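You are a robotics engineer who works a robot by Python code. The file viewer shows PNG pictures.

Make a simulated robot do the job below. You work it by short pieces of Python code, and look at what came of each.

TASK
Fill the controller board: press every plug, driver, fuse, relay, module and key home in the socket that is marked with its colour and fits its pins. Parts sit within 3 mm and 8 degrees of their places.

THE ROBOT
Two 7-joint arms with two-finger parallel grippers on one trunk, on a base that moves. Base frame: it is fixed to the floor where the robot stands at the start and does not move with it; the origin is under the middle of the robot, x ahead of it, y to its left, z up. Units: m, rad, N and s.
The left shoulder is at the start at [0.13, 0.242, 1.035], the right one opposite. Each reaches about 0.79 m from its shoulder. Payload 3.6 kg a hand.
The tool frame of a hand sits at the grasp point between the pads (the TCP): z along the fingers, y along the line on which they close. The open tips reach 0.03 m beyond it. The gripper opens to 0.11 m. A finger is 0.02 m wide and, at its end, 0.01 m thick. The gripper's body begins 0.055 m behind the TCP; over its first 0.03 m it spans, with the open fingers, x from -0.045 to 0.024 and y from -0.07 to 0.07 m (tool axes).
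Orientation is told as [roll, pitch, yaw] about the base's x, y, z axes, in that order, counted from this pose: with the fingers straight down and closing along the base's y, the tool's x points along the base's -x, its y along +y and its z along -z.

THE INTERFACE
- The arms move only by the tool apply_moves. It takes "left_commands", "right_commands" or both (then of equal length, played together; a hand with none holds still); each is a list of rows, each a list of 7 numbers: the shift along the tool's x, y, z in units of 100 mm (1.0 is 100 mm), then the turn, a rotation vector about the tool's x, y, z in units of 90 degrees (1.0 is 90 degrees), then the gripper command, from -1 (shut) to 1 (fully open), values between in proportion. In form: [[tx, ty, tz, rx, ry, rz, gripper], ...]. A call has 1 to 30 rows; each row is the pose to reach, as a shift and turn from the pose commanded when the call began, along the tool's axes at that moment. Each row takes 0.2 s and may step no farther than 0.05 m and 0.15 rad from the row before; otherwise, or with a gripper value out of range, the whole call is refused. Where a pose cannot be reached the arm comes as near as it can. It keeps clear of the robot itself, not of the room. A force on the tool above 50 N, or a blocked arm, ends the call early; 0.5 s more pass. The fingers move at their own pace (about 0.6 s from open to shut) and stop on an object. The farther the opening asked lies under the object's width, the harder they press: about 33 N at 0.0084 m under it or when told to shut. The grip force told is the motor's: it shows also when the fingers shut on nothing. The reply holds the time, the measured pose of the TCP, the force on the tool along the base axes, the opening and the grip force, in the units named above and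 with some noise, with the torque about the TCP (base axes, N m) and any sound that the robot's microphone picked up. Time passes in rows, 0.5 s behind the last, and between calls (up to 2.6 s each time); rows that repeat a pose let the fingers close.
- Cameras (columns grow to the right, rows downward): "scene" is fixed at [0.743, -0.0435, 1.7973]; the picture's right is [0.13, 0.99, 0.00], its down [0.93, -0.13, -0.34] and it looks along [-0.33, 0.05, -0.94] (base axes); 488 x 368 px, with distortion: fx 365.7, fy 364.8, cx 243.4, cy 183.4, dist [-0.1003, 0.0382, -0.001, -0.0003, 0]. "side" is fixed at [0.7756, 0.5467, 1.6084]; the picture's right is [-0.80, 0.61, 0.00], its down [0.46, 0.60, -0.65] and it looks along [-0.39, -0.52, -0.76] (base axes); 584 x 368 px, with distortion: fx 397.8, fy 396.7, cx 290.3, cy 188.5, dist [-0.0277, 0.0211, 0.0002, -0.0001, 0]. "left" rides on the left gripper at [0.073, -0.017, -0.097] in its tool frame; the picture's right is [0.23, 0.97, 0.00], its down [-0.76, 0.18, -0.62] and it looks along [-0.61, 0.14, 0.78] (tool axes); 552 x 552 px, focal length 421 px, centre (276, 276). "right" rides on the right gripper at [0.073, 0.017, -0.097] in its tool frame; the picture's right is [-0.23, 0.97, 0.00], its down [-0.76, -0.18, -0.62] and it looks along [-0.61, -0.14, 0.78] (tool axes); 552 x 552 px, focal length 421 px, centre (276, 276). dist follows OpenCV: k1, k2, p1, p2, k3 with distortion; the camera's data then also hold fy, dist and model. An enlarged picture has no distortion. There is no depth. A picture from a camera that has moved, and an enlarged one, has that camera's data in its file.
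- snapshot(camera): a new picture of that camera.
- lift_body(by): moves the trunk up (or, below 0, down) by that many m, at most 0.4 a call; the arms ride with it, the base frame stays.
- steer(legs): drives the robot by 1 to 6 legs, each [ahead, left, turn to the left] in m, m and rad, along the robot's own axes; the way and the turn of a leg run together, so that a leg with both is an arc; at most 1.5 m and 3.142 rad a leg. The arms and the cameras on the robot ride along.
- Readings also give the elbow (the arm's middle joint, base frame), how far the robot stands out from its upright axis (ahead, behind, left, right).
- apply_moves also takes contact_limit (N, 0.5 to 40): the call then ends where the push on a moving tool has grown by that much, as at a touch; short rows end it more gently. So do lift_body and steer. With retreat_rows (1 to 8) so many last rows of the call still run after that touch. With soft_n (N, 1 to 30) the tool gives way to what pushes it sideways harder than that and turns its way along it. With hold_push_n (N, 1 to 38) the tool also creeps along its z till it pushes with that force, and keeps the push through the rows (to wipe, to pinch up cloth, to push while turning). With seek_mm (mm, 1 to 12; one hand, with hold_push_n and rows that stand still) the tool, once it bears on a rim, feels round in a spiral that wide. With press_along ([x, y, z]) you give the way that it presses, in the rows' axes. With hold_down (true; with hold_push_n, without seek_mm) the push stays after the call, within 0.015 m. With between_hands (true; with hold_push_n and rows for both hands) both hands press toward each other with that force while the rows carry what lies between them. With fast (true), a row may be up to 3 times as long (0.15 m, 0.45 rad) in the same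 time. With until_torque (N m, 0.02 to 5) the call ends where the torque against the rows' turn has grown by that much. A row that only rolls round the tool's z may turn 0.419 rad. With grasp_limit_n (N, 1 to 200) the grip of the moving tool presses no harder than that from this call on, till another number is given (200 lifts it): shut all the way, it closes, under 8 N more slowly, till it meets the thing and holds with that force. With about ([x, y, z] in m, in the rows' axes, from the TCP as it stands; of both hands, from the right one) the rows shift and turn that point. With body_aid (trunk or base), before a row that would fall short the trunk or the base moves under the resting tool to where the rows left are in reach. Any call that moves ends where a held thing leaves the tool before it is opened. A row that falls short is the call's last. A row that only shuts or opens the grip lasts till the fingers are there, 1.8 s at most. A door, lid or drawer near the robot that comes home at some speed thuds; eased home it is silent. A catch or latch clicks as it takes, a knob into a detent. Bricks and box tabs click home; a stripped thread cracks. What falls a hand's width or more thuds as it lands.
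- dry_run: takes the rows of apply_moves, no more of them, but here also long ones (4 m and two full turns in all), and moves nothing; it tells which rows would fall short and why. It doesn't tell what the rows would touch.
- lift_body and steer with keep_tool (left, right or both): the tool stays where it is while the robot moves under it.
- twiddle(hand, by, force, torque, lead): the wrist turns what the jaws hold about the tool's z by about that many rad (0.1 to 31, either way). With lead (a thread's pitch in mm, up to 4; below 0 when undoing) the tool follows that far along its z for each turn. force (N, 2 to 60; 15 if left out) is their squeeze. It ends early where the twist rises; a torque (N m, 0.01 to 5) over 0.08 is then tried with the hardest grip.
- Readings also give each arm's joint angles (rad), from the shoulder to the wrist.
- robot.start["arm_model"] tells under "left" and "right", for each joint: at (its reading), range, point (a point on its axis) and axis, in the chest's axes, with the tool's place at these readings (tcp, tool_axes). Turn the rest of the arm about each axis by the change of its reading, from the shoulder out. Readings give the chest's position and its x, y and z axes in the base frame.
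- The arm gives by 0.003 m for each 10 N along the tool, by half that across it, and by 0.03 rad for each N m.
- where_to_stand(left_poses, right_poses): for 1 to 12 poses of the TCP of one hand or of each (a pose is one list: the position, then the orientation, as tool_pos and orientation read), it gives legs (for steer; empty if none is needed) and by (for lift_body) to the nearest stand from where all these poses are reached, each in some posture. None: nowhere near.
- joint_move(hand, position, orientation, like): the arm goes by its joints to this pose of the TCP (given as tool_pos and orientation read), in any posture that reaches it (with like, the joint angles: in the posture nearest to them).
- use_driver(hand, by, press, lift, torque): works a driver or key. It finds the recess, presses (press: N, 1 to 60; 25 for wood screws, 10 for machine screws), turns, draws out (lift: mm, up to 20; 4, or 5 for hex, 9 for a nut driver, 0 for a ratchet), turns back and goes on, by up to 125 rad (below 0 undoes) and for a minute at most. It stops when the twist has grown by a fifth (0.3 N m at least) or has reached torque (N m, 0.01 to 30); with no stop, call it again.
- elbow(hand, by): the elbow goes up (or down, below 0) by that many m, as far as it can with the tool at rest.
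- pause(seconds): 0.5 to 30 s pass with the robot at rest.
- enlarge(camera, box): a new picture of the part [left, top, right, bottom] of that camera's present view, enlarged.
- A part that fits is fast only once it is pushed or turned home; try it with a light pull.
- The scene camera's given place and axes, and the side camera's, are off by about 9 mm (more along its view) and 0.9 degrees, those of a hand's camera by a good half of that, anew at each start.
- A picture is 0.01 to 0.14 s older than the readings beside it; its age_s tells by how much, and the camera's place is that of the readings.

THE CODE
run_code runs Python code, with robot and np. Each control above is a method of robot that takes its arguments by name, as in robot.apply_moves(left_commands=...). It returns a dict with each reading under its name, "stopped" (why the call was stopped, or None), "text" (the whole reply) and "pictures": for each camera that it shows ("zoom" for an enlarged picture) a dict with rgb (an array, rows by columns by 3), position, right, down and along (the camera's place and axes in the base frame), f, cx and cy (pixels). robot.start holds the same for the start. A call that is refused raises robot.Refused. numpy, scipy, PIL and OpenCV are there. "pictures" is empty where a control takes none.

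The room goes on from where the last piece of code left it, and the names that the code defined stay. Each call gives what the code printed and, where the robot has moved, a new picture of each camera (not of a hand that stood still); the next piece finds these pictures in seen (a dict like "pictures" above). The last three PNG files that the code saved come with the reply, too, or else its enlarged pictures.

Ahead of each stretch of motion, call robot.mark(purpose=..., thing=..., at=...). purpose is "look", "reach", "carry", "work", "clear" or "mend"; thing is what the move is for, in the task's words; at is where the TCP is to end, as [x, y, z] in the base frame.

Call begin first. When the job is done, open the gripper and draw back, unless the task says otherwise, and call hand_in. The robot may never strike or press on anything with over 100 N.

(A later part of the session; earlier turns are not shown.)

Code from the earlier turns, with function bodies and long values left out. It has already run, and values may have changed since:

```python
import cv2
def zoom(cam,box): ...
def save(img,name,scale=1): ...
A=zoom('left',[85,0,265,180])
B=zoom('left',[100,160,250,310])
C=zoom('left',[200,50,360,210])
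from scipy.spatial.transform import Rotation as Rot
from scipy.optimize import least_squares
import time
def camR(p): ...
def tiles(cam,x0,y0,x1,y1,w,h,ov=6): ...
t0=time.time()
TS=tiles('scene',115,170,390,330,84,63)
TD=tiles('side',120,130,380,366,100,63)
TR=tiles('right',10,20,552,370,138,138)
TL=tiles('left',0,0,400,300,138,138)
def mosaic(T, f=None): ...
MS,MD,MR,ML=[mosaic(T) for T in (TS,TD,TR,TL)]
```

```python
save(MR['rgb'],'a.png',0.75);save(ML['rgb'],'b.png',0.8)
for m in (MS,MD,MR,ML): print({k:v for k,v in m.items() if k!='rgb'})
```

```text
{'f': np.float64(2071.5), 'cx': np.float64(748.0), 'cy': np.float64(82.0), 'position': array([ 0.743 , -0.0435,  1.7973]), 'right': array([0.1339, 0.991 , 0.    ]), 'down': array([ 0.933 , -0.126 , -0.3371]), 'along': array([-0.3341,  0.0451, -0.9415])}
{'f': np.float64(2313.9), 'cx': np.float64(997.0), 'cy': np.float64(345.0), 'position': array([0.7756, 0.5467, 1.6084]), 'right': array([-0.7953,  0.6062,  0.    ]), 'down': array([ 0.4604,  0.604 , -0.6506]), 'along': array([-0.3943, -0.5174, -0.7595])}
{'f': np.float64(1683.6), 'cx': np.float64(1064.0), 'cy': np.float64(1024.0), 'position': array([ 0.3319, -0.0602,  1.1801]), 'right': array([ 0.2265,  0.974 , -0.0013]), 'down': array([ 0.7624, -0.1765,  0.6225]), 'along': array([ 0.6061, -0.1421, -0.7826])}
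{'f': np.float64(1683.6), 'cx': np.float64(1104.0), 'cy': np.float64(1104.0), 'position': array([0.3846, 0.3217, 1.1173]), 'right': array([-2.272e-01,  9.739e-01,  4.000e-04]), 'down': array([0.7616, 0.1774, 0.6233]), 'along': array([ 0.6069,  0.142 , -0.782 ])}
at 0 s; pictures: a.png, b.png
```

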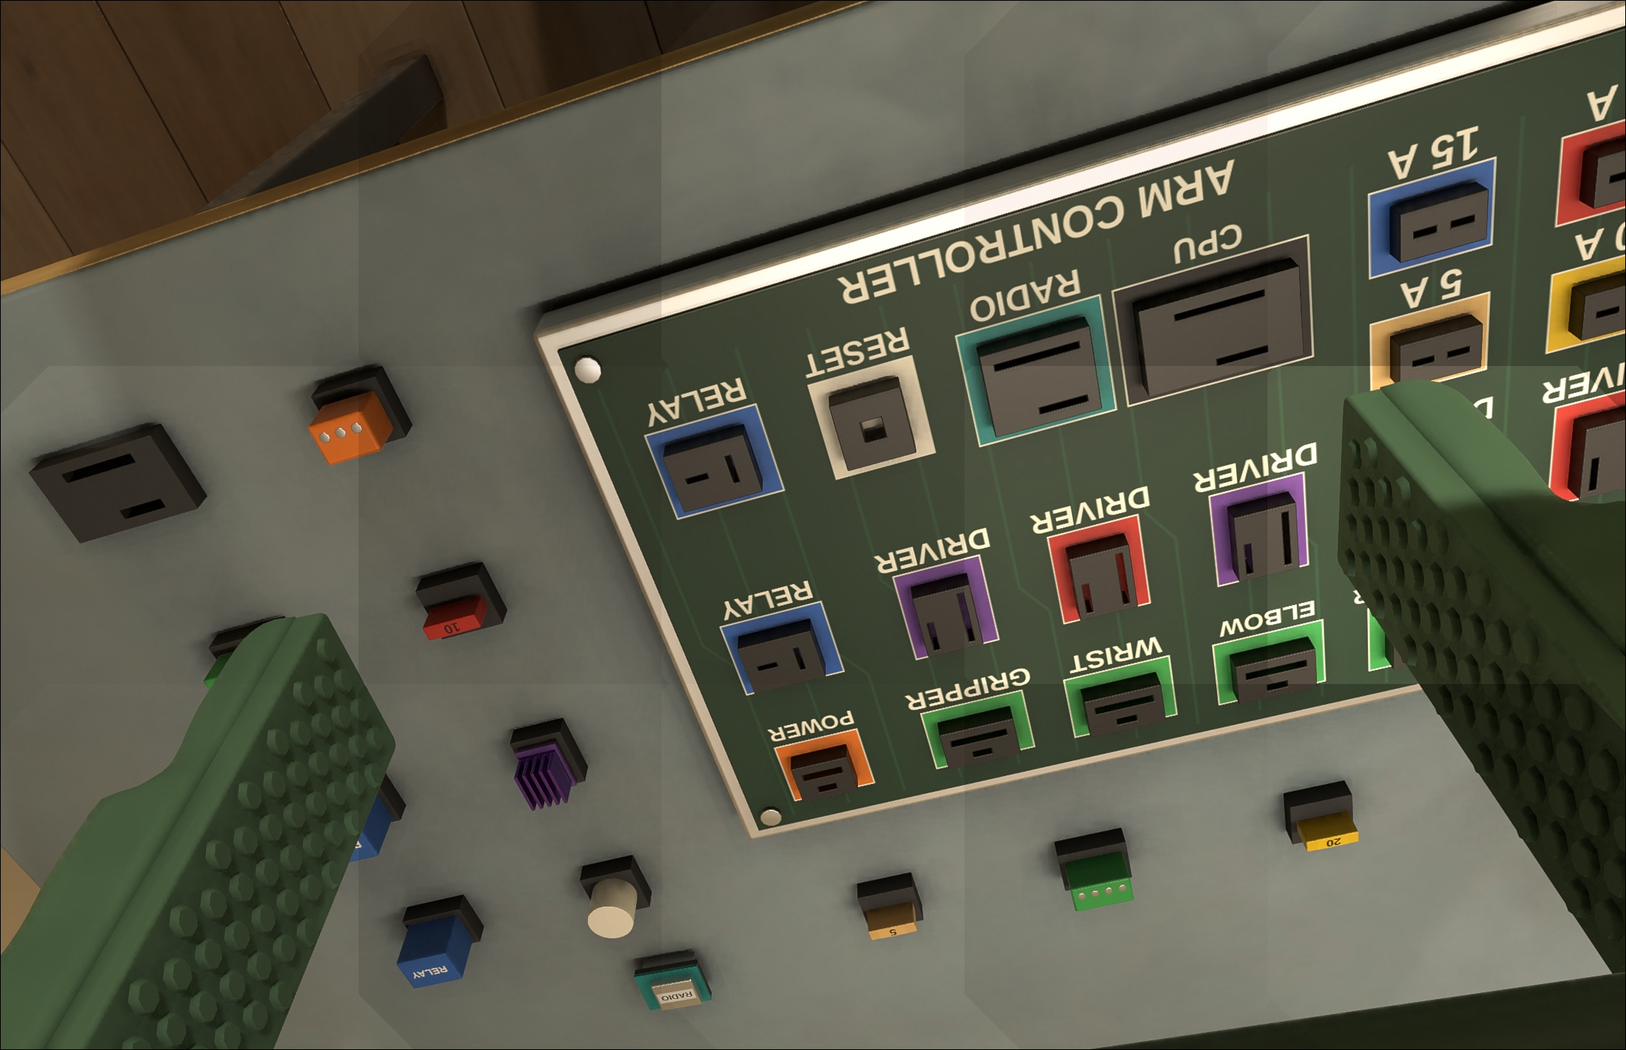

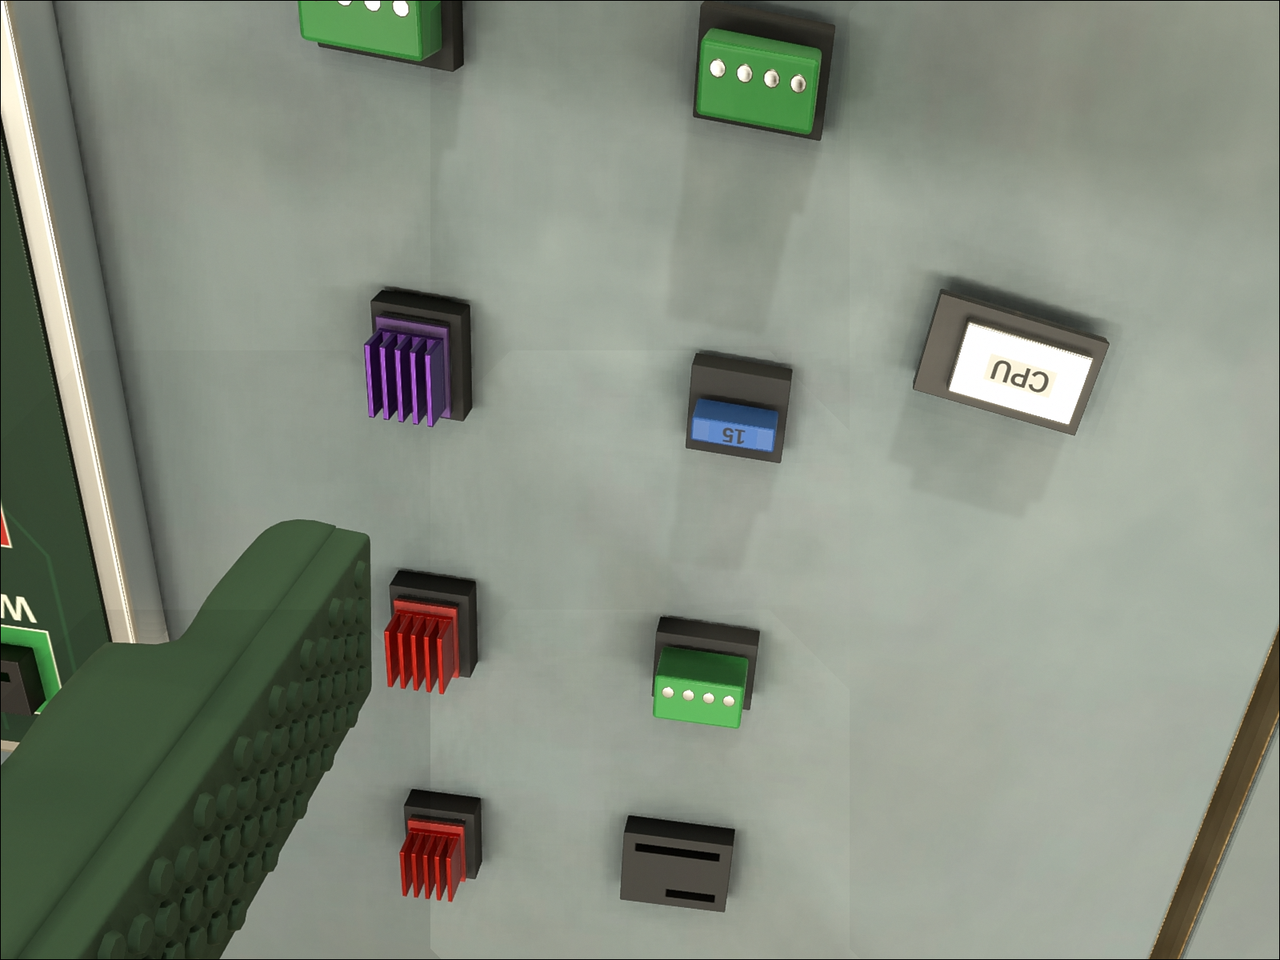

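```python
class Cam:
    def __init__(s,p,R=None,C=None):
        s.rgb=p['rgb']; s.f=float(p['f']); s.cx=float(p['cx']); s.cy=float(p['cy'])
        s.R0=camR(p) if R is None else R; s.C0=np.array(p['position'],float) if C is None else C
        s.R=s.R0.copy(); s.C=s.C0.copy(); s._g=None
    def setd(s,d):  # d: rot (cam axes), shift (cam axes)
        s.R=s.R0@Rot.from_rotvec(d[:3]).as_matrix(); s.C=s.C0+s.R0@d[3:6]
    def proj(s,P):
        q=(np.asarray(P)-s.C)@s.R
        return np.stack([s.f*q[...,0]/q[...,2]+s.cx-.5,s.f*q[...,1]/q[...,2]+s.cy-.5],-1)
    def ray(s,uv):
        uv=np.asarray(uv,float)
        d=np.stack([(uv[...,0]+.5-s.cx)/s.f,(uv[...,1]+.5-s.cy)/s.f,np.ones(uv.shape[:-1])],-1)
        return d@s.R.T
    def onz(s,uv,z):
        d=s.ray(uv); t=(z-s.C[2])/d[...,2]; return s.C+d*np.asarray(t)[...,None]
    def ortho(s,c,z,hw,hh,res,yaw=0):
        # picture: right=+y, down=+x (turned by yaw)
        v,u=np.mgrid[-hh:hh:res,-hw:hw:res]
        ca,sa=np.cos(yaw),np.sin(yaw)
        P=np.stack([c[0]+ca*v-sa*u,c[1]+sa*v+ca*u,np.full_like(u,z)],-1)
        uv=s.proj(P).astype(np.float32)
        return cv2.remap(s.rgb,uv[...,0],uv[...,1],cv2.INTER_CUBIC)
cS,cD,cR,cL=[Cam(m) for m in (MS,MD,MR,ML)]
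cams=dict(S=cS,D=cD,R=cR,L=cL)
r_=lambda a,b:(a/.75,b/.75); l_=lambda a,b:(a/.8,b/.8)
obs={'s1':dict(S=(432,245),D=(655,226),R=r_(588,370)),
's2':dict(S=(1037,132),D=(1094,634)),
's3':dict(S=(487,606),D=(328,420),R=r_(771,817)),
's4':dict(S=(1128,477),D=(746,897)),
'key':dict(S=(332,711),D=(179,353),R=r_(611,918)),
'f20':dict(S=(942,678),D=(429,820),R=r_(1333,842)),
'f5':dict(S=(574,754),D=(213,549),R=r_(893,932)),
'f10':dict(S=(293,411),D=(445,210),R=r_(452,628)),
'f15':dict(S=(1378,201),D=(1251,1016),L=l_(733,435)),
'cpu':dict(S=(1481,140),D=(1420,1110),L=l_(1020,375)),
'g1':dict(S=(1404,336),D=(1093,1114),L=l_(668,692)),
'g2':dict(S=(1435,329),D=(1123,1147),L=l_(729,701)),
'g3':dict(S=(1319,69),D=(1370,871),L=l_(717,68)),
'h1':dict(S=(1405,463),D=(945,1222),L=l_(625,831)),
'c15':dict(S=(866,193),D=(922,521),R=r_(1369,193)),
'cpu2':dict(S=(852,278),D=(824,548),R=r_(1313,356)),
}
def tri(o):
    A=np.zeros((3,3));b=np.zeros(3)
    for k,uv in o.items():
        c=cams[k];d=c.ray(uv);d/=np.linalg.norm(d);M=np.eye(3)-np.outer(d,d);A+=M;b+=M@c.C
    return np.linalg.solve(A,b)
names=list(obs);P0=np.array([tri(obs[n]) for n in names])
sig=dict(S=[.009]*3+[.005,.005,.009],D=[.009]*3+[.005,.005,.009],R=[.005]*3+[.003,.003,.005],L=[.005]*3+[.003,.003,.005])
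def res(x):
    r=[]
    for i,k in enumerate('SDRL'):
        cams[k].setd(x[6*i:6*i+6]); r+=list(x[6*i:6*i+6]/sig[k])
    P=x[24:].reshape(-1,3)
    for n,p in zip(names,P):
        for k,uv in obs[n].items(): r+=list((cams[k].proj(p)-uv)/1.0)
    r+=list((P[:4,2]-P[:4,2].mean())/0.0003)
    return np.array(r)
s=least_squares(res,np.r_[np.zeros(24),P0.ravel()],loss='soft_l1',x_scale=0.001)
np.set_printoptions(precision=4,suppress=True,linewidth=160)
r=res(s.x);print(s.x[:24].reshape(4,6));print(np.round(r[24:],1))
for n,p in zip(names,s.x[24:].reshape(-1,3)):print(n,p)
```

```text
[[ 0.0067  0.0088 -0.0006 -0.0002 -0.0001 -0.0022]
 [ 0.0022 -0.0092  0.0122  0.0016  0.0016  0.0019]
 [-0.0019 -0.0004 -0.0014 -0.0002 -0.0004  0.008 ]
 [ 0.0011 -0.0001  0.0017 -0.0001  0.0008 -0.0095]]
[-0.2  0.2 -0.1  0.   0.1 -0.1  0.1 -0.6 -0.4  0.1  0.1  0.3  0.1 -0.5  0.1 -0.1 -0.1  0.4  0.3 -0.  -0.3 -0.8  0.2  3.3 -0.3  0.6 -0.7  0.3 -0.4 -0.2  0.6
 -0.4  0.4  0.4 -0.  -0.4 -0.1 -0.2  0.6  0.3 -0.6 -0.6 -0.  -0.3  0.4  0.1 -0.4 -0.2  0.1 -0.1 -0.7  0.2  0.3 -0.1  0.1  0.2 -0.8 -0.8 -0.2  0.3  0.1  0.2
 -0.8 -0.1  0.6  0.3 -0.1  0.3  0.5 -0.7 -0.5  0.4 -0.1 -0.1  3.4  2.3  0.1 -0.7 -0.1 -0.4  0.2  0.3  0.9 -0.2 -0.1  0.2 -0.1 -1.3  0.1  0.5 -0.1  0.3  0.1
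 -0.  -0.1  0.1]
s1 [ 0.4547 -0.1508  0.8233]
s2 [0.4366 0.1525 0.8232]
s3 [ 0.6292 -0.1402  0.8232]
s4 [0.6111 0.1632 0.8233]
key [ 0.6653 -0.2137  0.8242]
f20 [0.6888 0.0612 0.8222]
f5 [ 0.6989 -0.1075  0.8227]
f10 [ 0.527  -0.2226  0.8225]
f15 [0.4947 0.3127 0.8231]
cpu [0.4689 0.3733 0.8172]
g1 [0.5626 0.3072 0.8265]
g2 [0.5617 0.3227 0.8266]
g3 [0.4238 0.2986 0.827 ]
h1 [0.6217 0.3002 0.8097]
c15 [0.4564 0.0633 0.8213]
cpu2 [0.4975 0.0497 0.8219]
at 0 s; pictures: none, as the robot has not moved
```

```python
PP=dict(zip(names,s.x[24:].reshape(-1,3)))
bc=np.mean([PP[k] for k in ('s1','s2','s3','s4')],0); v=PP['s2']-PP['s1']+PP['s4']-PP['s3']; byaw=np.arctan2(-v[0],v[1]);print(bc,np.degrees(byaw))
def grid(img,hw,hh,res,step=0.01):
    img=img.copy()
    for k in range(-100,101):
        u=int(round((k*step+hw)/res)); v=int(round((k*step+hh)/res))
        L=14 if k%5==0 else 6
        if 0<=u<img.shape[1]:
            cv2.line(img,(u,0),(u,L),(255,255,0),1)
            if k%5==0: cv2.putText(img,str(int(round(k*step*1000))),(u+2,26),0,0.4,(255,255,0))
        if 0<=v<img.shape[0]:
            cv2.line(img,(0,v),(L,v),(255,255,0),1)
            if k%5==0: cv2.putText(img,str(int(round(k*step*1000))),(16,v+4),0,0.4,(255,255,0))
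    return img
save(grid(cS.ortho(bc,0.8285,0.17,0.11,0.00025,byaw),0.17,0.11,0.00025),'a.png')
save(grid(cD.ortho(bc,0.8285,0.17,0.11,0.00025,byaw),0.17,0.11,0.00025),'b.png')
save(grid(cR.ortho(bc,0.8285,0.17,0.11,0.00025,byaw),0.17,0.11,0.00025),'c.png')
```

```text
[0.5329 0.0062 0.8233] 3.419403368500969
at 0 s; pictures: a.png, b.png, c.png
```

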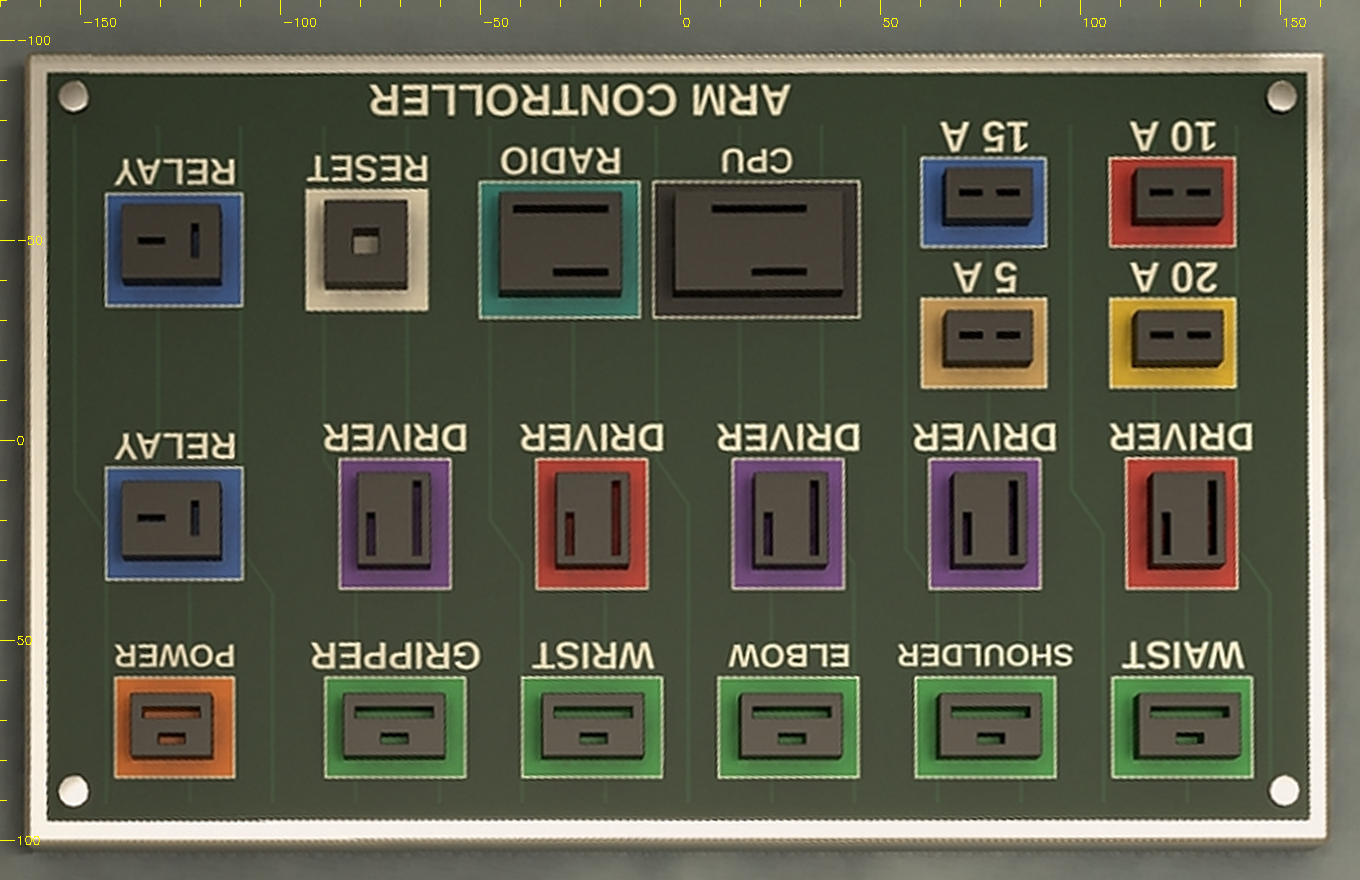

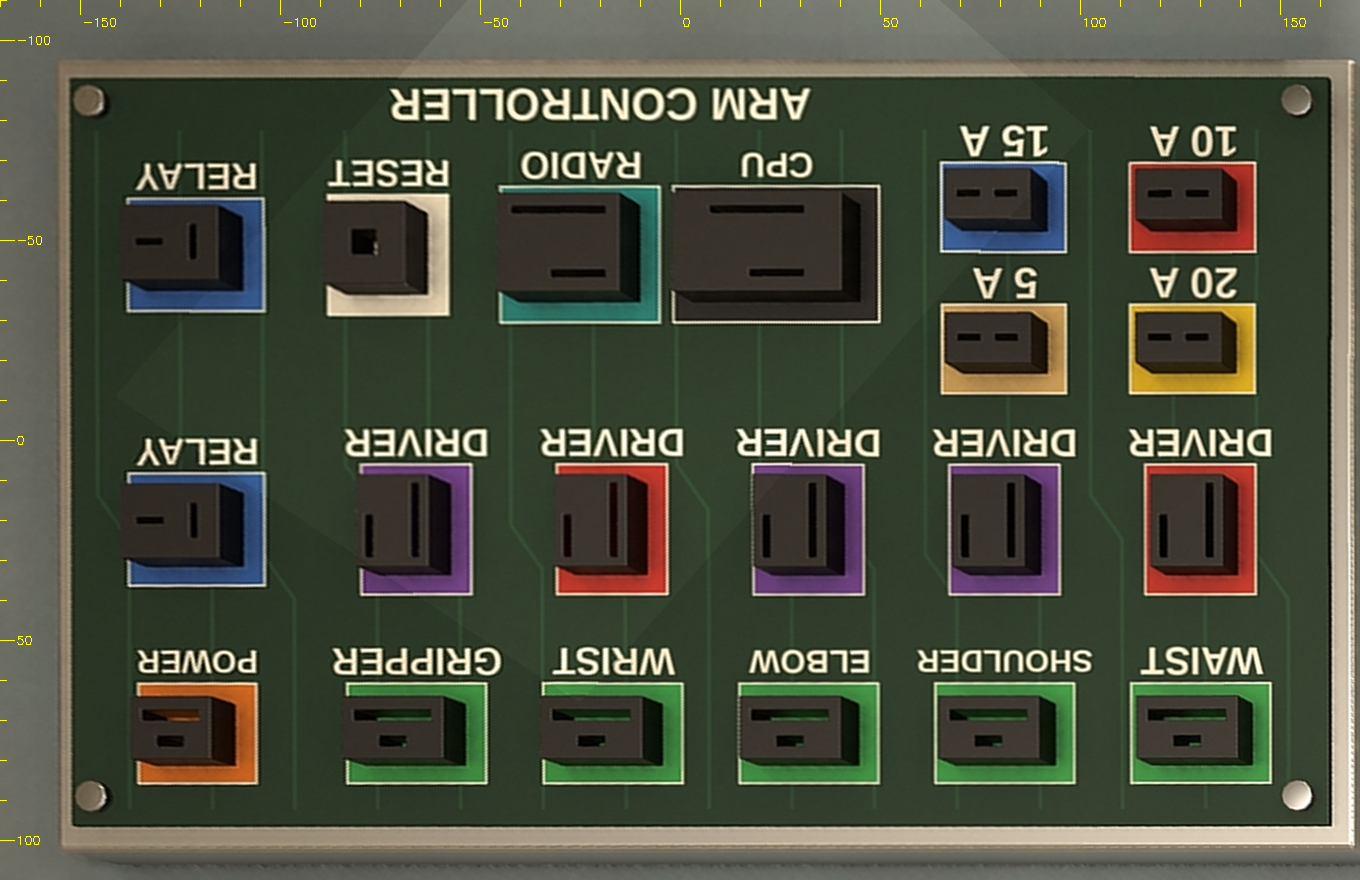

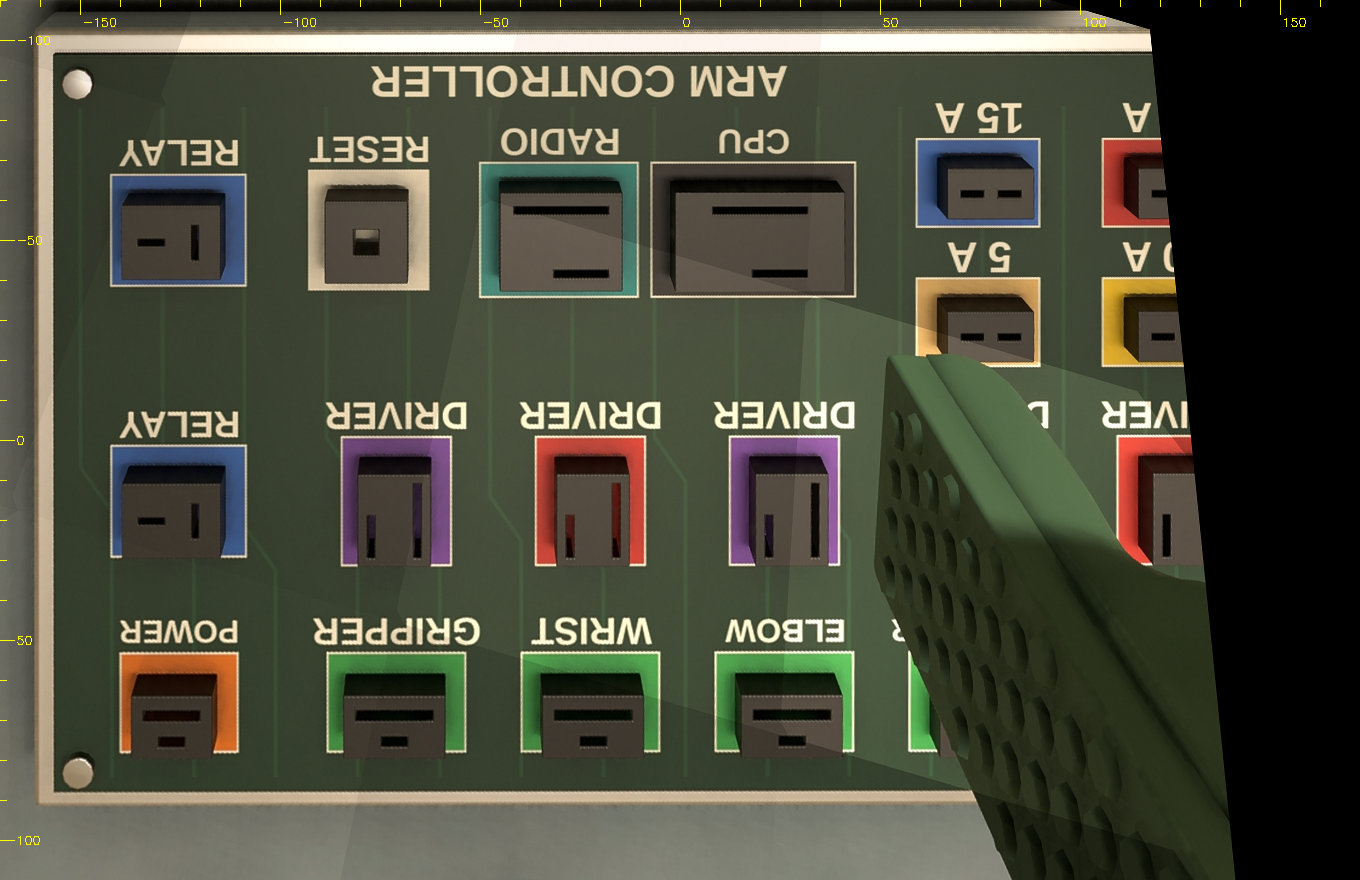

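```python
from scipy.ndimage import map_coordinates, gaussian_filter1d
PV=[];PI={}
def par(n,v=None):
    if n not in PI: PI[n]=len(PV);PV.append(float(v))
    return PI[n]
par('0',0.)
RECT=[]  # name, idx list, kind
def rect(name,fx,fy,fa,u,v,du,dv,su,sv,z0,dz,kind,sides=(0,1,2,3)):
    RECT.append(dict(name=name,idx=[PI[k] for k in (fx,fy,fa,u,v,du,dv,su,sv,z0,dz)],kind=kind,sides=sides))
SG=np.array([[-1,-1],[-1,1],[1,1],[1,-1]])*0.5   # side0: near(-u), 1:+v, 2: far(+u), 3:-v
def corners(pv,ids=None):
    I=np.array([RECT[i]['idx'] for i in (range(len(RECT)) if ids is None else ids)]);a=np.asarray(pv)[I]
    u=(a[:,3]+a[:,5])[:,None]+a[:,7,None]*SG[:,0]; v=(a[:,4]+a[:,6])[:,None]+a[:,8,None]*SG[:,1]
    c,s_=np.cos(a[:,2,None]),np.sin(a[:,2,None])
    return np.stack([a[:,0,None]+c*u-s_*v,a[:,1,None]+s_*u+c*v,(a[:,9]+a[:,10])[:,None]+0*u],-1)
par('bx',bc[0]);par('by',bc[1]);par('ba',byaw);par('bz',0.8213);par('sh',0.008)
mm=1e-3
TY=dict(relay=dict(p=(28.7,34.5),t=(19,24.5),s=[(0,-5.2,2,7),(0,5.8,9,2)]),
 key=dict(p=(30.5,30.5),t=(20.5,20.5),s=[(0,0,6.5,6.5)]),
 radio=dict(p=(34.6,40.4),t=(24.5,30.5),s=[(-8,0,2,24),(7.8,5,2,14)]),
 cpu=dict(p=(34.6,52.2),t=(24.5,42),s=[(-8,0,2,24),(7.8,5,2,14)]),
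 fuse=dict(p=(22.8,31.8),t=(12.7,21.6),s=[(0,-4.7,1.8,6),(0,4.7,1.8,6)]),
 driver=dict(p=(33,28.2),t=(23,18),s=[(4,-5.7,11,2),(0,5.8,19,2)]),
 plug=dict(p=(25.6,35.4),t=(15.7,25.3),s=[(-2.8,0,3,20),(3.6,0,2.8,7)]),
 power=dict(p=(25.6,30.3),t=(15.7,20.3),s=[(-2.8,0,3,15),(3.6,0,2.8,7)]))
SOCK=dict(relay1=('relay',172,241.5),key=('key',366,241.5),radio=('radio',561,241.5),cpu=('cpu',760,241.5),f15=('fuse',990,193.5),f10=('fuse',1181,193.5),f5=('fuse',990,336.5),f20=('fuse',1181,336.5),
 relay2=('relay',172,519),d1=('driver',394,519),d2=('driver',593,519),d3=('driver',792,519),d4=('driver',990.5,519),d5=('driver',1189.5,519),
 power=('power',172,725.5),g1=('plug',394,725.5),g2=('plug',593,725.5),g3=('plug',792,725.5),g4=('plug',990.5,725.5),g5=('plug',1189.5,725.5))
for t,d in TY.items():
    par(t+'.pu',d['p'][0]*mm);par(t+'.pv',d['p'][1]*mm);par(t+'.tu',d['t'][0]*mm);par(t+'.tv',d['t'][1]*mm)
    for k,sl in enumerate(d['s']):
        for nm,val in zip(('du','dv','su','sv'),sl): par(f'{t}.s{k}{nm}',val*mm)
par('pdu',0);par('pdv',0)
for n,(t,px,py) in SOCK.items():
    par(n+'.u',(py-440)/4*mm);par(n+'.v',(px-680)/4*mm)
    rect(n+':patch','bx','by','ba',n+'.u',n+'.v','pdu','pdv',t+'.pu',t+'.pv','bz','0','bright')
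    rect(n+':top','bx','by','ba',n+'.u',n+'.v','0','0',t+'.tu',t+'.tv','bz','sh','any')
    for k in range(len(TY[t]['s'])):
        rect(f'{n}:slot{k}','bx','by','ba',n+'.u',n+'.v',f'{t}.s{k}du',f'{t}.s{k}dv',f'{t}.s{k}su',f'{t}.s{k}sv','bz','sh','dark')
PV=list(PV)
def chan(c):
    if c._g is None: c._g=c.rgb.astype(np.float32)
    return c._g
def edge_meas(c,A,B,inside,kind,w,segs=2,frac=0.72,thr=3.0):
    # A,B 3D ends; returns list of (pixel, strength)
    if min((A-c.C)@c.R[:,2],(B-c.C)@c.R[:,2])<0.02: return []
    a,b,ci=c.proj(A),c.proj(B),c.proj(inside);L=np.linalg.norm(b-a)
    if L<5: return []
    t=(b-a)/L;n=np.array([-t[1],t[0]])
    if n@(ci-a)>0:n=-n
    if L<16: segs=1
    out=[];H,W=c.rgb.shape[:2];g=chan(c)
    off=np.arange(-w-4,w+4.01,0.25)
    for k in range(segs):
        s0=0.5-frac/2+frac*k/segs;s1=s0+frac/segs
        ts=np.linspace(s0,s1,int(np.clip(L*(s1-s0),3,60)))
        pts=a+ts[:,None,None]*(b-a)+off[None,:,None]*n
        if pts[...,0].min()<3 or pts[...,1].min()<3 or pts[...,0].max()>W-4 or pts[...,1].max()>H-4: continue
        pr=cv2.remap(g,pts[...,0].astype(np.float32),pts[...,1].astype(np.float32),cv2.INTER_LINEAR)
        if (pr.sum(-1)==0).mean()>0.3: continue
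        pr=pr.mean(0);d=gaussian_filter1d(pr,2.5,axis=0,order=1)*4
        if kind=='bright': m=np.maximum(-d.mean(1),0)
        elif kind=='dark': m=np.maximum(d.mean(1),0)
        else: m=np.linalg.norm(d,axis=1)/1.732
        pk=[i for i in range(1,len(m)-1) if m[i]>=m[i-1] and m[i]>m[i+1] and abs(off[i])<=w and m[i]>thr]
        if not pk: continue
        i=max(pk,key=lambda i:np.sqrt(m[i])*np.exp(-0.5*(off[i]/(0.7*w))**2))
        dd=0.5*(m[i-1]-m[i+1])/(m[i-1]-2*m[i]+m[i+1]-1e-9)
        out.append((a+(s0+s1)/2*(b-a)+(off[i]+0.25*dd)*n,m[i]))
    return out
def measure(c,ids,pv,wmm,vis=None,wmin=1.5):
    K=corners(pv,ids);out=[]
    for i,k in zip(ids,K):
        ce=k.mean(0);dist=(ce-c.C)@c.R[:,2]
        if dist<0.02: continue
        w=max(wmm*mm*c.f/dist,wmin)
        for sd in RECT[i]['sides']:
            for q,m in edge_meas(c,k[sd],k[(sd+1)%4],ce,RECT[i]['kind'],w):
                if vis is None or vis(c,q,ce): out.append((i,sd,q[0],q[1],m))
    return np.array(out).reshape(-1,5)
def eres(c,K,E):
    i=E[:,0].astype(int);sd=E[:,1].astype(int)
    a=c.proj(K[i,sd]);b=c.proj(K[i,(sd+1)%4]);t=b-a;t/=np.linalg.norm(t,axis=1)[:,None];q=E[:,2:4]-a
    return t[:,0]*q[:,1]-t[:,1]*q[:,0]
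def draw(c,ids,pv,E=None,box=None,scale=1):
    img=c.rgb.copy()
    o=np.zeros(2)
    if box is not None: o=np.array(box[:2],float);img=img[box[1]:box[3],box[0]:box[2]]
    img=cv2.resize(img,None,fx=scale,fy=scale,interpolation=cv2.INTER_CUBIC)
    T=lambda p:np.round(((p-o+.5)*scale-.5)*16).astype(np.int32)
    for k in corners(pv,ids):
        if ((k-c.C)@c.R[:,2]).min()>0.02: cv2.polylines(img,[T(c.proj(k))],True,(0,255,255),1,cv2.LINE_AA,4)
    if E is not None:
        for e in E: cv2.circle(img,tuple(int(v) for v in T(e[2:4])),24,(255,0,255),-1,cv2.LINE_AA,4)
    return img
CD={k:s.x[6*i:6*i+6].copy() for i,k in enumerate('SDRL')}
def fit(free,Es,ck,extra=None):
    fi=[PI[n] for n in free];pv=np.array(PV)
    def f(x):
        pv[fi]=x[:len(fi)];K=corners(pv);r=[]
        for j,k in enumerate(ck):
            d=x[len(fi)+6*j:len(fi)+6*j+6];cams[k].setd(d);r.append(d/sig[k]*0.3)
        for k,E in Es.items(): r.append(eres(cams[k],K,E)/(0.3 if k in 'SD' else 0.5))
        r.append((x[:len(fi)]-x0[:len(fi)])/0.02)
        return np.concatenate(r)
    x0=np.r_[pv[fi],np.concatenate([CD[k] for k in ck])]
    so=least_squares(f,x0,loss='cauchy',x_scale=1e-3,max_nfev=30);f(so.x)
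    for i in fi:PV[i]=pv[i]
    for j,k in enumerate(ck):CD[k]=so.x[len(fi)+6*j:len(fi)+6*j+6]
    K=corners(PV);print({k:(len(E),round(float(np.median(abs(eres(cams[k],K,E)))),3)) for k,E in Es.items()})
BID=list(range(len(RECT)))
free=[n for n in PI if n not in('0','d3.u','d3.v','ba')]+['ba']
for w in (1.0,0.7,0.5):
    Es={k:measure(cams[k],BID,PV,w) for k in 'SDR'}
    fit(free,Es,'SDR')
print(CD);print({n:round(PV[i]*1000,2) for n,i in PI.items()})
save(draw(cR,BID,PV,Es['R'],(800,250,1900,1120),1.3),'a.png');save(draw(cS,BID,PV,Es['S'],(420,120,1140,620),2),'b.png')
```

```text
{'S': (465, 0.154), 'D': (440, 0.16), 'R': (413, 0.222)}
{'S': (467, 0.155), 'D': (441, 0.167), 'R': (414, 0.219)}
{'S': (467, 0.14), 'D': (435, 0.157), 'R': (406, 0.214)}
{'S': array([ 0.017 ,  0.0089,  0.0025,  0.0007,  0.0056, -0.0047]), 'D': array([ 0.0004, -0.0106,  0.0161,  0.006 , -0.0044,  0.002 ]), 'R': array([-0.0034,  0.0004,  0.002 , -0.0001, -0.0002,  0.0028]), 'L': array([ 0.0011, -0.0001,  0.0017, -0.0001,  0.0008, -0.0095])}
{'0': 0.0, 'bx': np.float64(529.69), 'by': np.float64(6.83), 'ba': np.float64(58.05), 'bz': np.float64(827.7), 'sh': np.float64(7.71), 'relay.pu': np.float64(28.94), 'relay.pv': np.float64(35.6), 'relay.tu': np.float64(18.53), 'relay.tv': np.float64(24.9), 'relay.s0du': np.float64(-0.02), 'relay.s0dv': np.float64(-5.0), 'relay.s0su': np.float64(1.76), 'relay.s0sv': np.float64(6.79), 'relay.s1du': np.float64(-0.05), 'relay.s1dv': np.float64(5.8), 'relay.s1su': np.float64(8.74), 'relay.s1sv': np.float64(1.87), 'key.pu': np.float64(30.69), 'key.pv': np.float64(30.8), 'key.tu': np.float64(20.49), 'key.tv': np.float64(20.22), 'key.s0du': np.float64(-0.16), 'key.s0dv': np.float64(-0.39), 'key.s0su': np.float64(6.45), 'key.s0sv': np.float64(6.7), 'radio.pu': np.float64(34.88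), 'radio.pv': np.float64(40.85), 'radio.tu': np.float64(24.5), 'radio.tv': np.float64(30.31), 'radio.s0du': np.float64(-8.0), 'radio.s0dv': np.float64(-0.21), 'radio.s0su': np.float64(2.01), 'radio.s0sv': np.float64(23.8), 'radio.s1du': np.float64(7.82), 'radio.s1dv': np.float64(4.72), 'radio.s1su': np.float64(2.01), 'radio.s1sv': np.float64(13.89), 'cpu.pu': np.float64(34.94), 'cpu.pv': np.float64(52.56), 'cpu.tu': np.float64(24.58), 'cpu.tv': np.float64(42.18), 'cpu.s0du': np.float64(-7.95), 'cpu.s0dv': np.float64(-0.18), 'cpu.s0su': np.float64(1.9), 'cpu.s0sv': np.float64(23.87), 'cpu.s1du': np.float64(7.77), 'cpu.s1dv': np.float64(4.72), 'cpu.s1su': np.float64(1.91), 'cpu.s1sv': np.float64(13.87), 'fuse.pu': np.float64(22.97), 'fuse.pv': np.float64(31.96), 'fuse.tu': np.float64(12.58), 'fuse.tv': np.float64(21.56), 'fuse.s0du': np.float64(-0.08), 'fuse.s0dv': np.float64(-4.63), 'fuse.s0su': np.float64(1.81), 'fuse.s0sv': np.float64(5.81), 'fuse.s1du': np.float64(-0.07), 'fuse.s1dv': np.float64(4.62), 'fuse.s1su': np.float64(1.79), 'fuse.s1sv': np.float64(5.89), 'driver.pu': np.float64(33.37), 'driver.pv': np.float64(28.65), 'driver.tu': np.float64(22.9), 'driver.tv': np.float64(18.15), 'driver.s0du': np.float64(3.96), 'driver.s0dv': np.float64(-5.85), 'driver.s0su': np.float64(10.66), 'driver.s0sv': np.float64(2.08), 'driver.s1du': np.float64(0.01), 'driver.s1dv': np.float64(5.62), 'driver.s1su': np.float64(18.59), 'driver.s1sv': np.float64(2.09), 'plug.pu': np.float64(25.82), 'plug.pv': np.float64(35.8), 'plug.tu': np.float64(15.38), 'plug.tv': np.float64(25.25), 'plug.s0du': np.float64(-2.53), 'plug.s0dv': np.float64(-0.09), 'plug.s0su': np.float64(3.22), 'plug.s0sv': np.float64(19.53), 'plug.s1du': np.float64(3.78), 'plug.s1dv': np.float64(-0.08), 'plug.s1su': np.float64(2.68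), 'plug.s1sv': np.float64(6.87), 'power.pu': np.float64(25.79), 'power.pv': np.float64(31.04), 'power.tu': np.float64(15.58), 'power.tv': np.float64(20.33), 'power.s0du': np.float64(-2.76), 'power.s0dv': np.float64(-0.23), 'power.s0su': np.float64(2.89), 'power.s0sv': np.float64(14.29), 'power.s1du': np.float64(3.75), 'power.s1dv': np.float64(-0.21), 'power.s1su': np.float64(2.68), 'power.s1sv': np.float64(6.74), 'pdu': np.float64(-0.0), 'pdv': np.float64(-0.28), 'relay1.u': np.float64(-49.42), 'relay1.v': np.float64(-126.25), 'key.u': np.float64(-49.33), 'key.v': np.float64(-77.51), 'radio.u': np.float64(-49.37), 'radio.v': np.float64(-29.26), 'cpu.u': np.float64(-49.38), 'cpu.v': np.float64(20.13), 'f15.u': np.float64(-61.25), 'f15.v': np.float64(77.35), 'f10.u': np.float64(-61.16), 'f10.v': np.float64(124.83), 'f5.u': np.float64(-25.62), 'f5.v': np.float64(77.34), 'f20.u': np.float64(-25.6), 'f20.v': np.float64(124.79), 'relay2.u': np.float64(19.66), 'relay2.v': np.float64(-126.25), 'd1.u': np.float64(19.67), 'd1.v': np.float64(-70.8), 'd2.u': np.float64(19.69), 'd2.v': np.float64(-21.39), 'd3.u': 19.75, 'd3.v': 28.0, 'd4.u': np.float64(19.8), 'd4.v': np.float64(77.4), 'd5.u': np.float64(19.79), 'd5.v': np.float64(126.89), 'power.u': np.float64(70.9), 'power.v': np.float64(-126.15), 'g1.u': np.float64(70.88), 'g1.v': np.float64(-70.77), 'g2.u': np.float64(70.93), 'g2.v': np.float64(-21.35), 'g3.u': np.float64(70.98), 'g3.v': np.float64(27.99), 'g4.u': np.float64(71.0), 'g4.v': np.float64(77.38), 'g5.u': np.float64(71.03), 'g5.v': np.float64(126.84)}
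at 0 s; pictures: a.png, b.png
```

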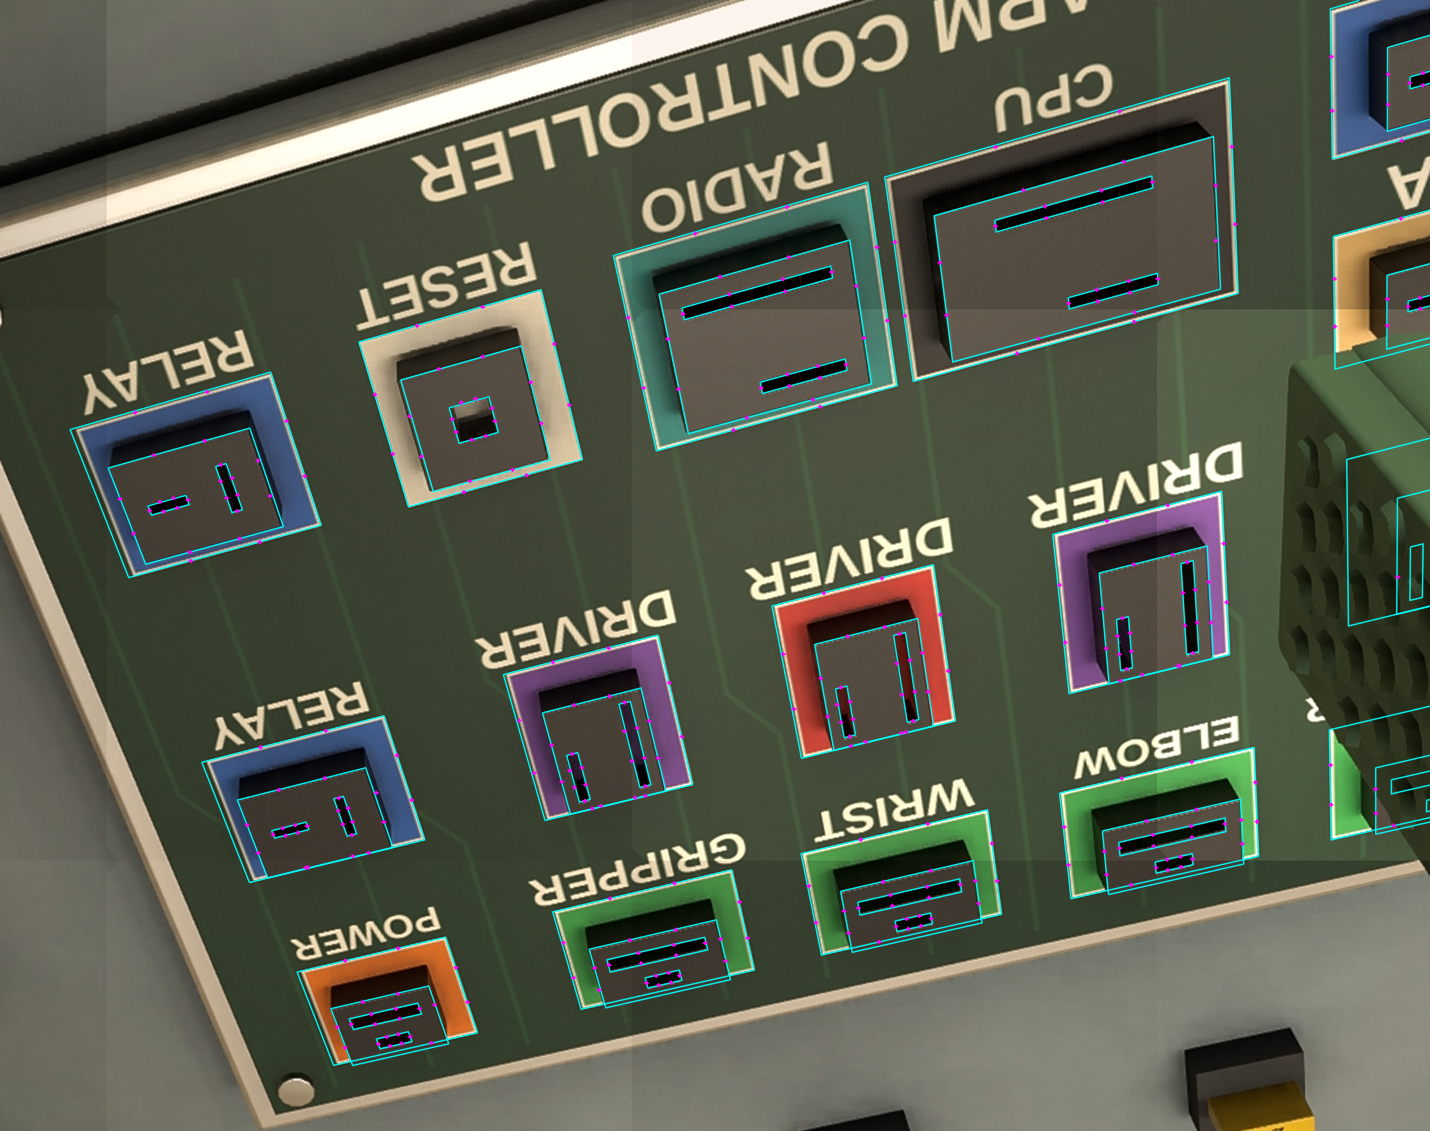

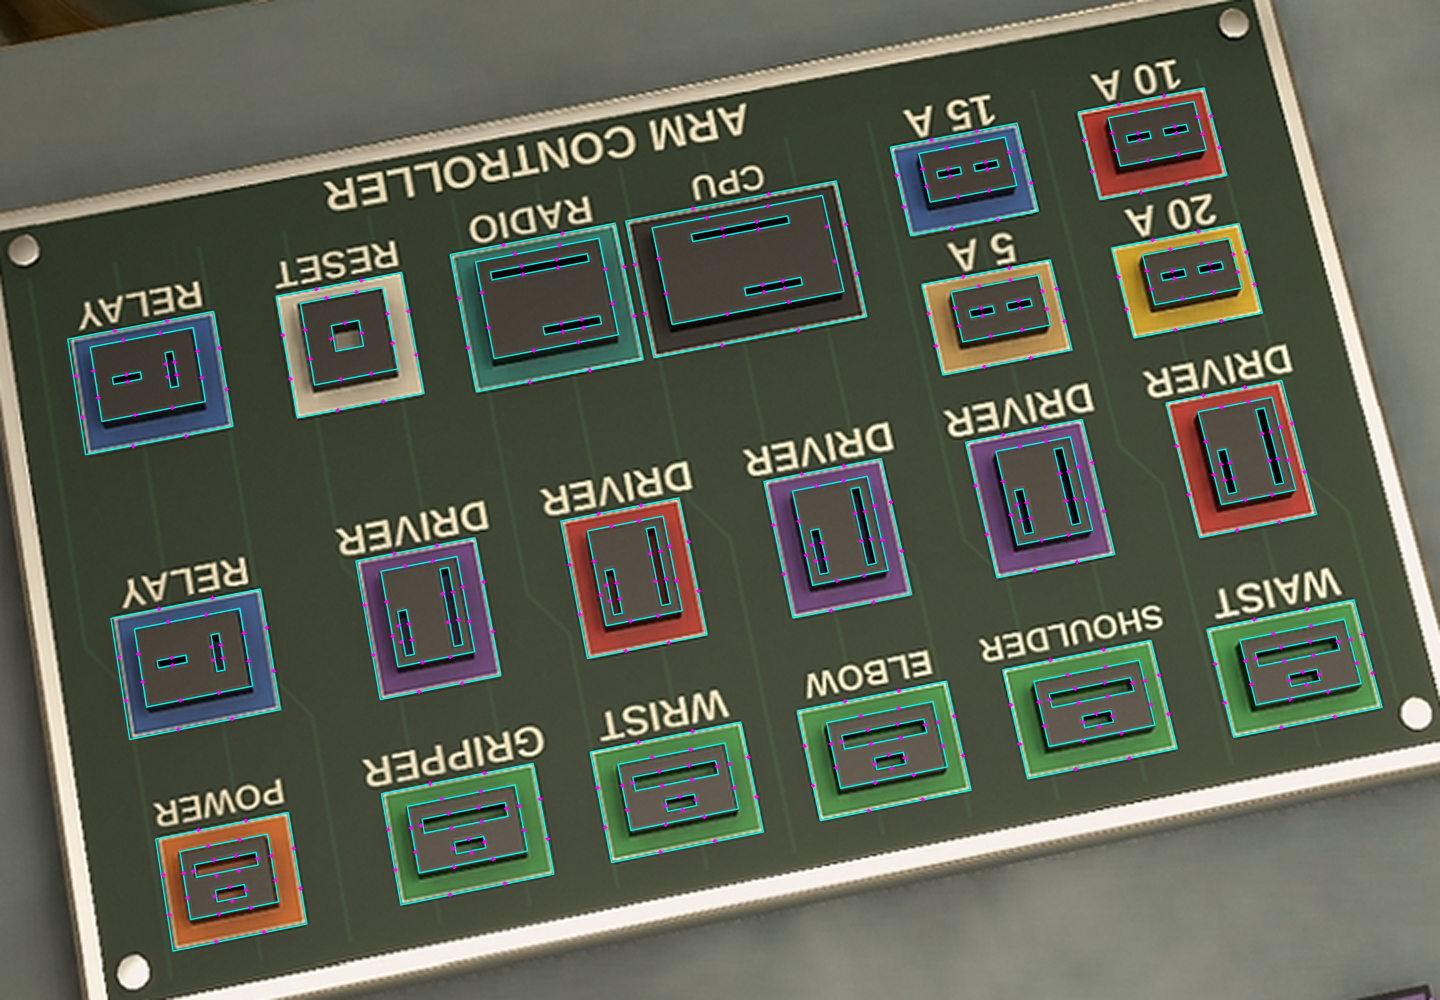

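```python
# re-fit L with the point matches
Pn={n:tri({k:v for k,v in o.items() if k!='L'}) for n,o in obs.items()}
for n in Pn:print(n,Pn[n])
def fL(d):
    cL.setd(d);return np.r_[d/sig['L'],np.concatenate([cL.proj(Pn[n])-o['L'] for n,o in obs.items() if 'L' in o])/1.5]
so=least_squares(fL,np.zeros(6),x_scale=1e-3);CD['L']=so.x;print(so.x,fL(so.x))
HOLD=dict(Hpower=('power',284,277),Hg_a=('plug',140,446),Hf10=('fuse',300,415),Hrel_a=('relay',155,592),Hp_a=('driver',321,559),Hrel_b=('relay',170,746),Hkey=('key',338,712),
 Hf5=('fuse',577,755),Hg_b=('plug',755,717),Hf20=('fuse',938,679),Hp_b=('driver',1119,642),Hg_c=('plug',1186,109),Hg_d=('plug',1326,83),Hp_c=('driver',1230,237),Hf15=('fuse',1370,209),
 Hr_a=('driver',1269,371),Hg_e=('plug',1410,343),Hr_b=('driver',1311,513),Mradio=('radio',362,842),Mcpu=('cpu',1472,144))
zt=Pn['h1'][2]
HP={n:cS.onz((a,b),zt) for n,(t,a,b) in HOLD.items()}
ba=PV[PI['ba']]
def sheet(items,ncol):
    h,w=items[0].shape[:2]
    while len(items)%ncol: items.append(np.zeros_like(items[0]))
    return np.vstack([np.hstack(items[i:i+ncol]) for i in range(0,len(items),ncol)])
def lab(img,t):
    img=np.ascontiguousarray(img);cv2.putText(img,t,(3,14),0,0.5,(255,255,0));return img
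for nm,c in (('a',cS),('b',cD)):
    save(sheet([lab(c.ortho(HP[n],zt,0.03,0.03,0.0002,ba),n) for n in HOLD],5),nm+'.png')
save(sheet([lab((cL if HP[n][1]>0.15 else cR).ortho(HP[n],zt,0.03,0.03,0.0002,ba),n) for n in HOLD],5),'c.png')
```

```text
s1 [ 0.4515 -0.1489  0.8296]
s2 [0.4341 0.1533 0.8293]
s3 [ 0.6254 -0.1389  0.8296]
s4 [0.608  0.1633 0.8295]
key [ 0.6609 -0.212   0.8316]
f20 [0.6852 0.0615 0.8289]
f5 [ 0.6948 -0.1066  0.8293]
f10 [ 0.5232 -0.2207  0.8287]
f15 [0.4922 0.3128 0.829 ]
cpu [0.4672 0.3734 0.8245]
g1 [0.5604 0.3072 0.8331]
g2 [0.5595 0.3225 0.8335]
g3 [0.4217 0.299  0.8333]
h1 [0.6179 0.2992 0.8131]
c15 [0.4538 0.0642 0.8276]
cpu2 [0.4948 0.0506 0.8282]
[ 0.0107  0.0004  0.0101 -0.0006  0.0058 -0.0136] [ 2.1349  0.084   2.0137 -0.2119  1.9303 -2.729   0.3319 -1.3108  0.2054  1.1863  0.4879  2.8932  0.1226  3.075  -0.7219 -0.9169 -0.3145 -5.0534]
at 0 s; pictures: a.png, b.png, c.png
```

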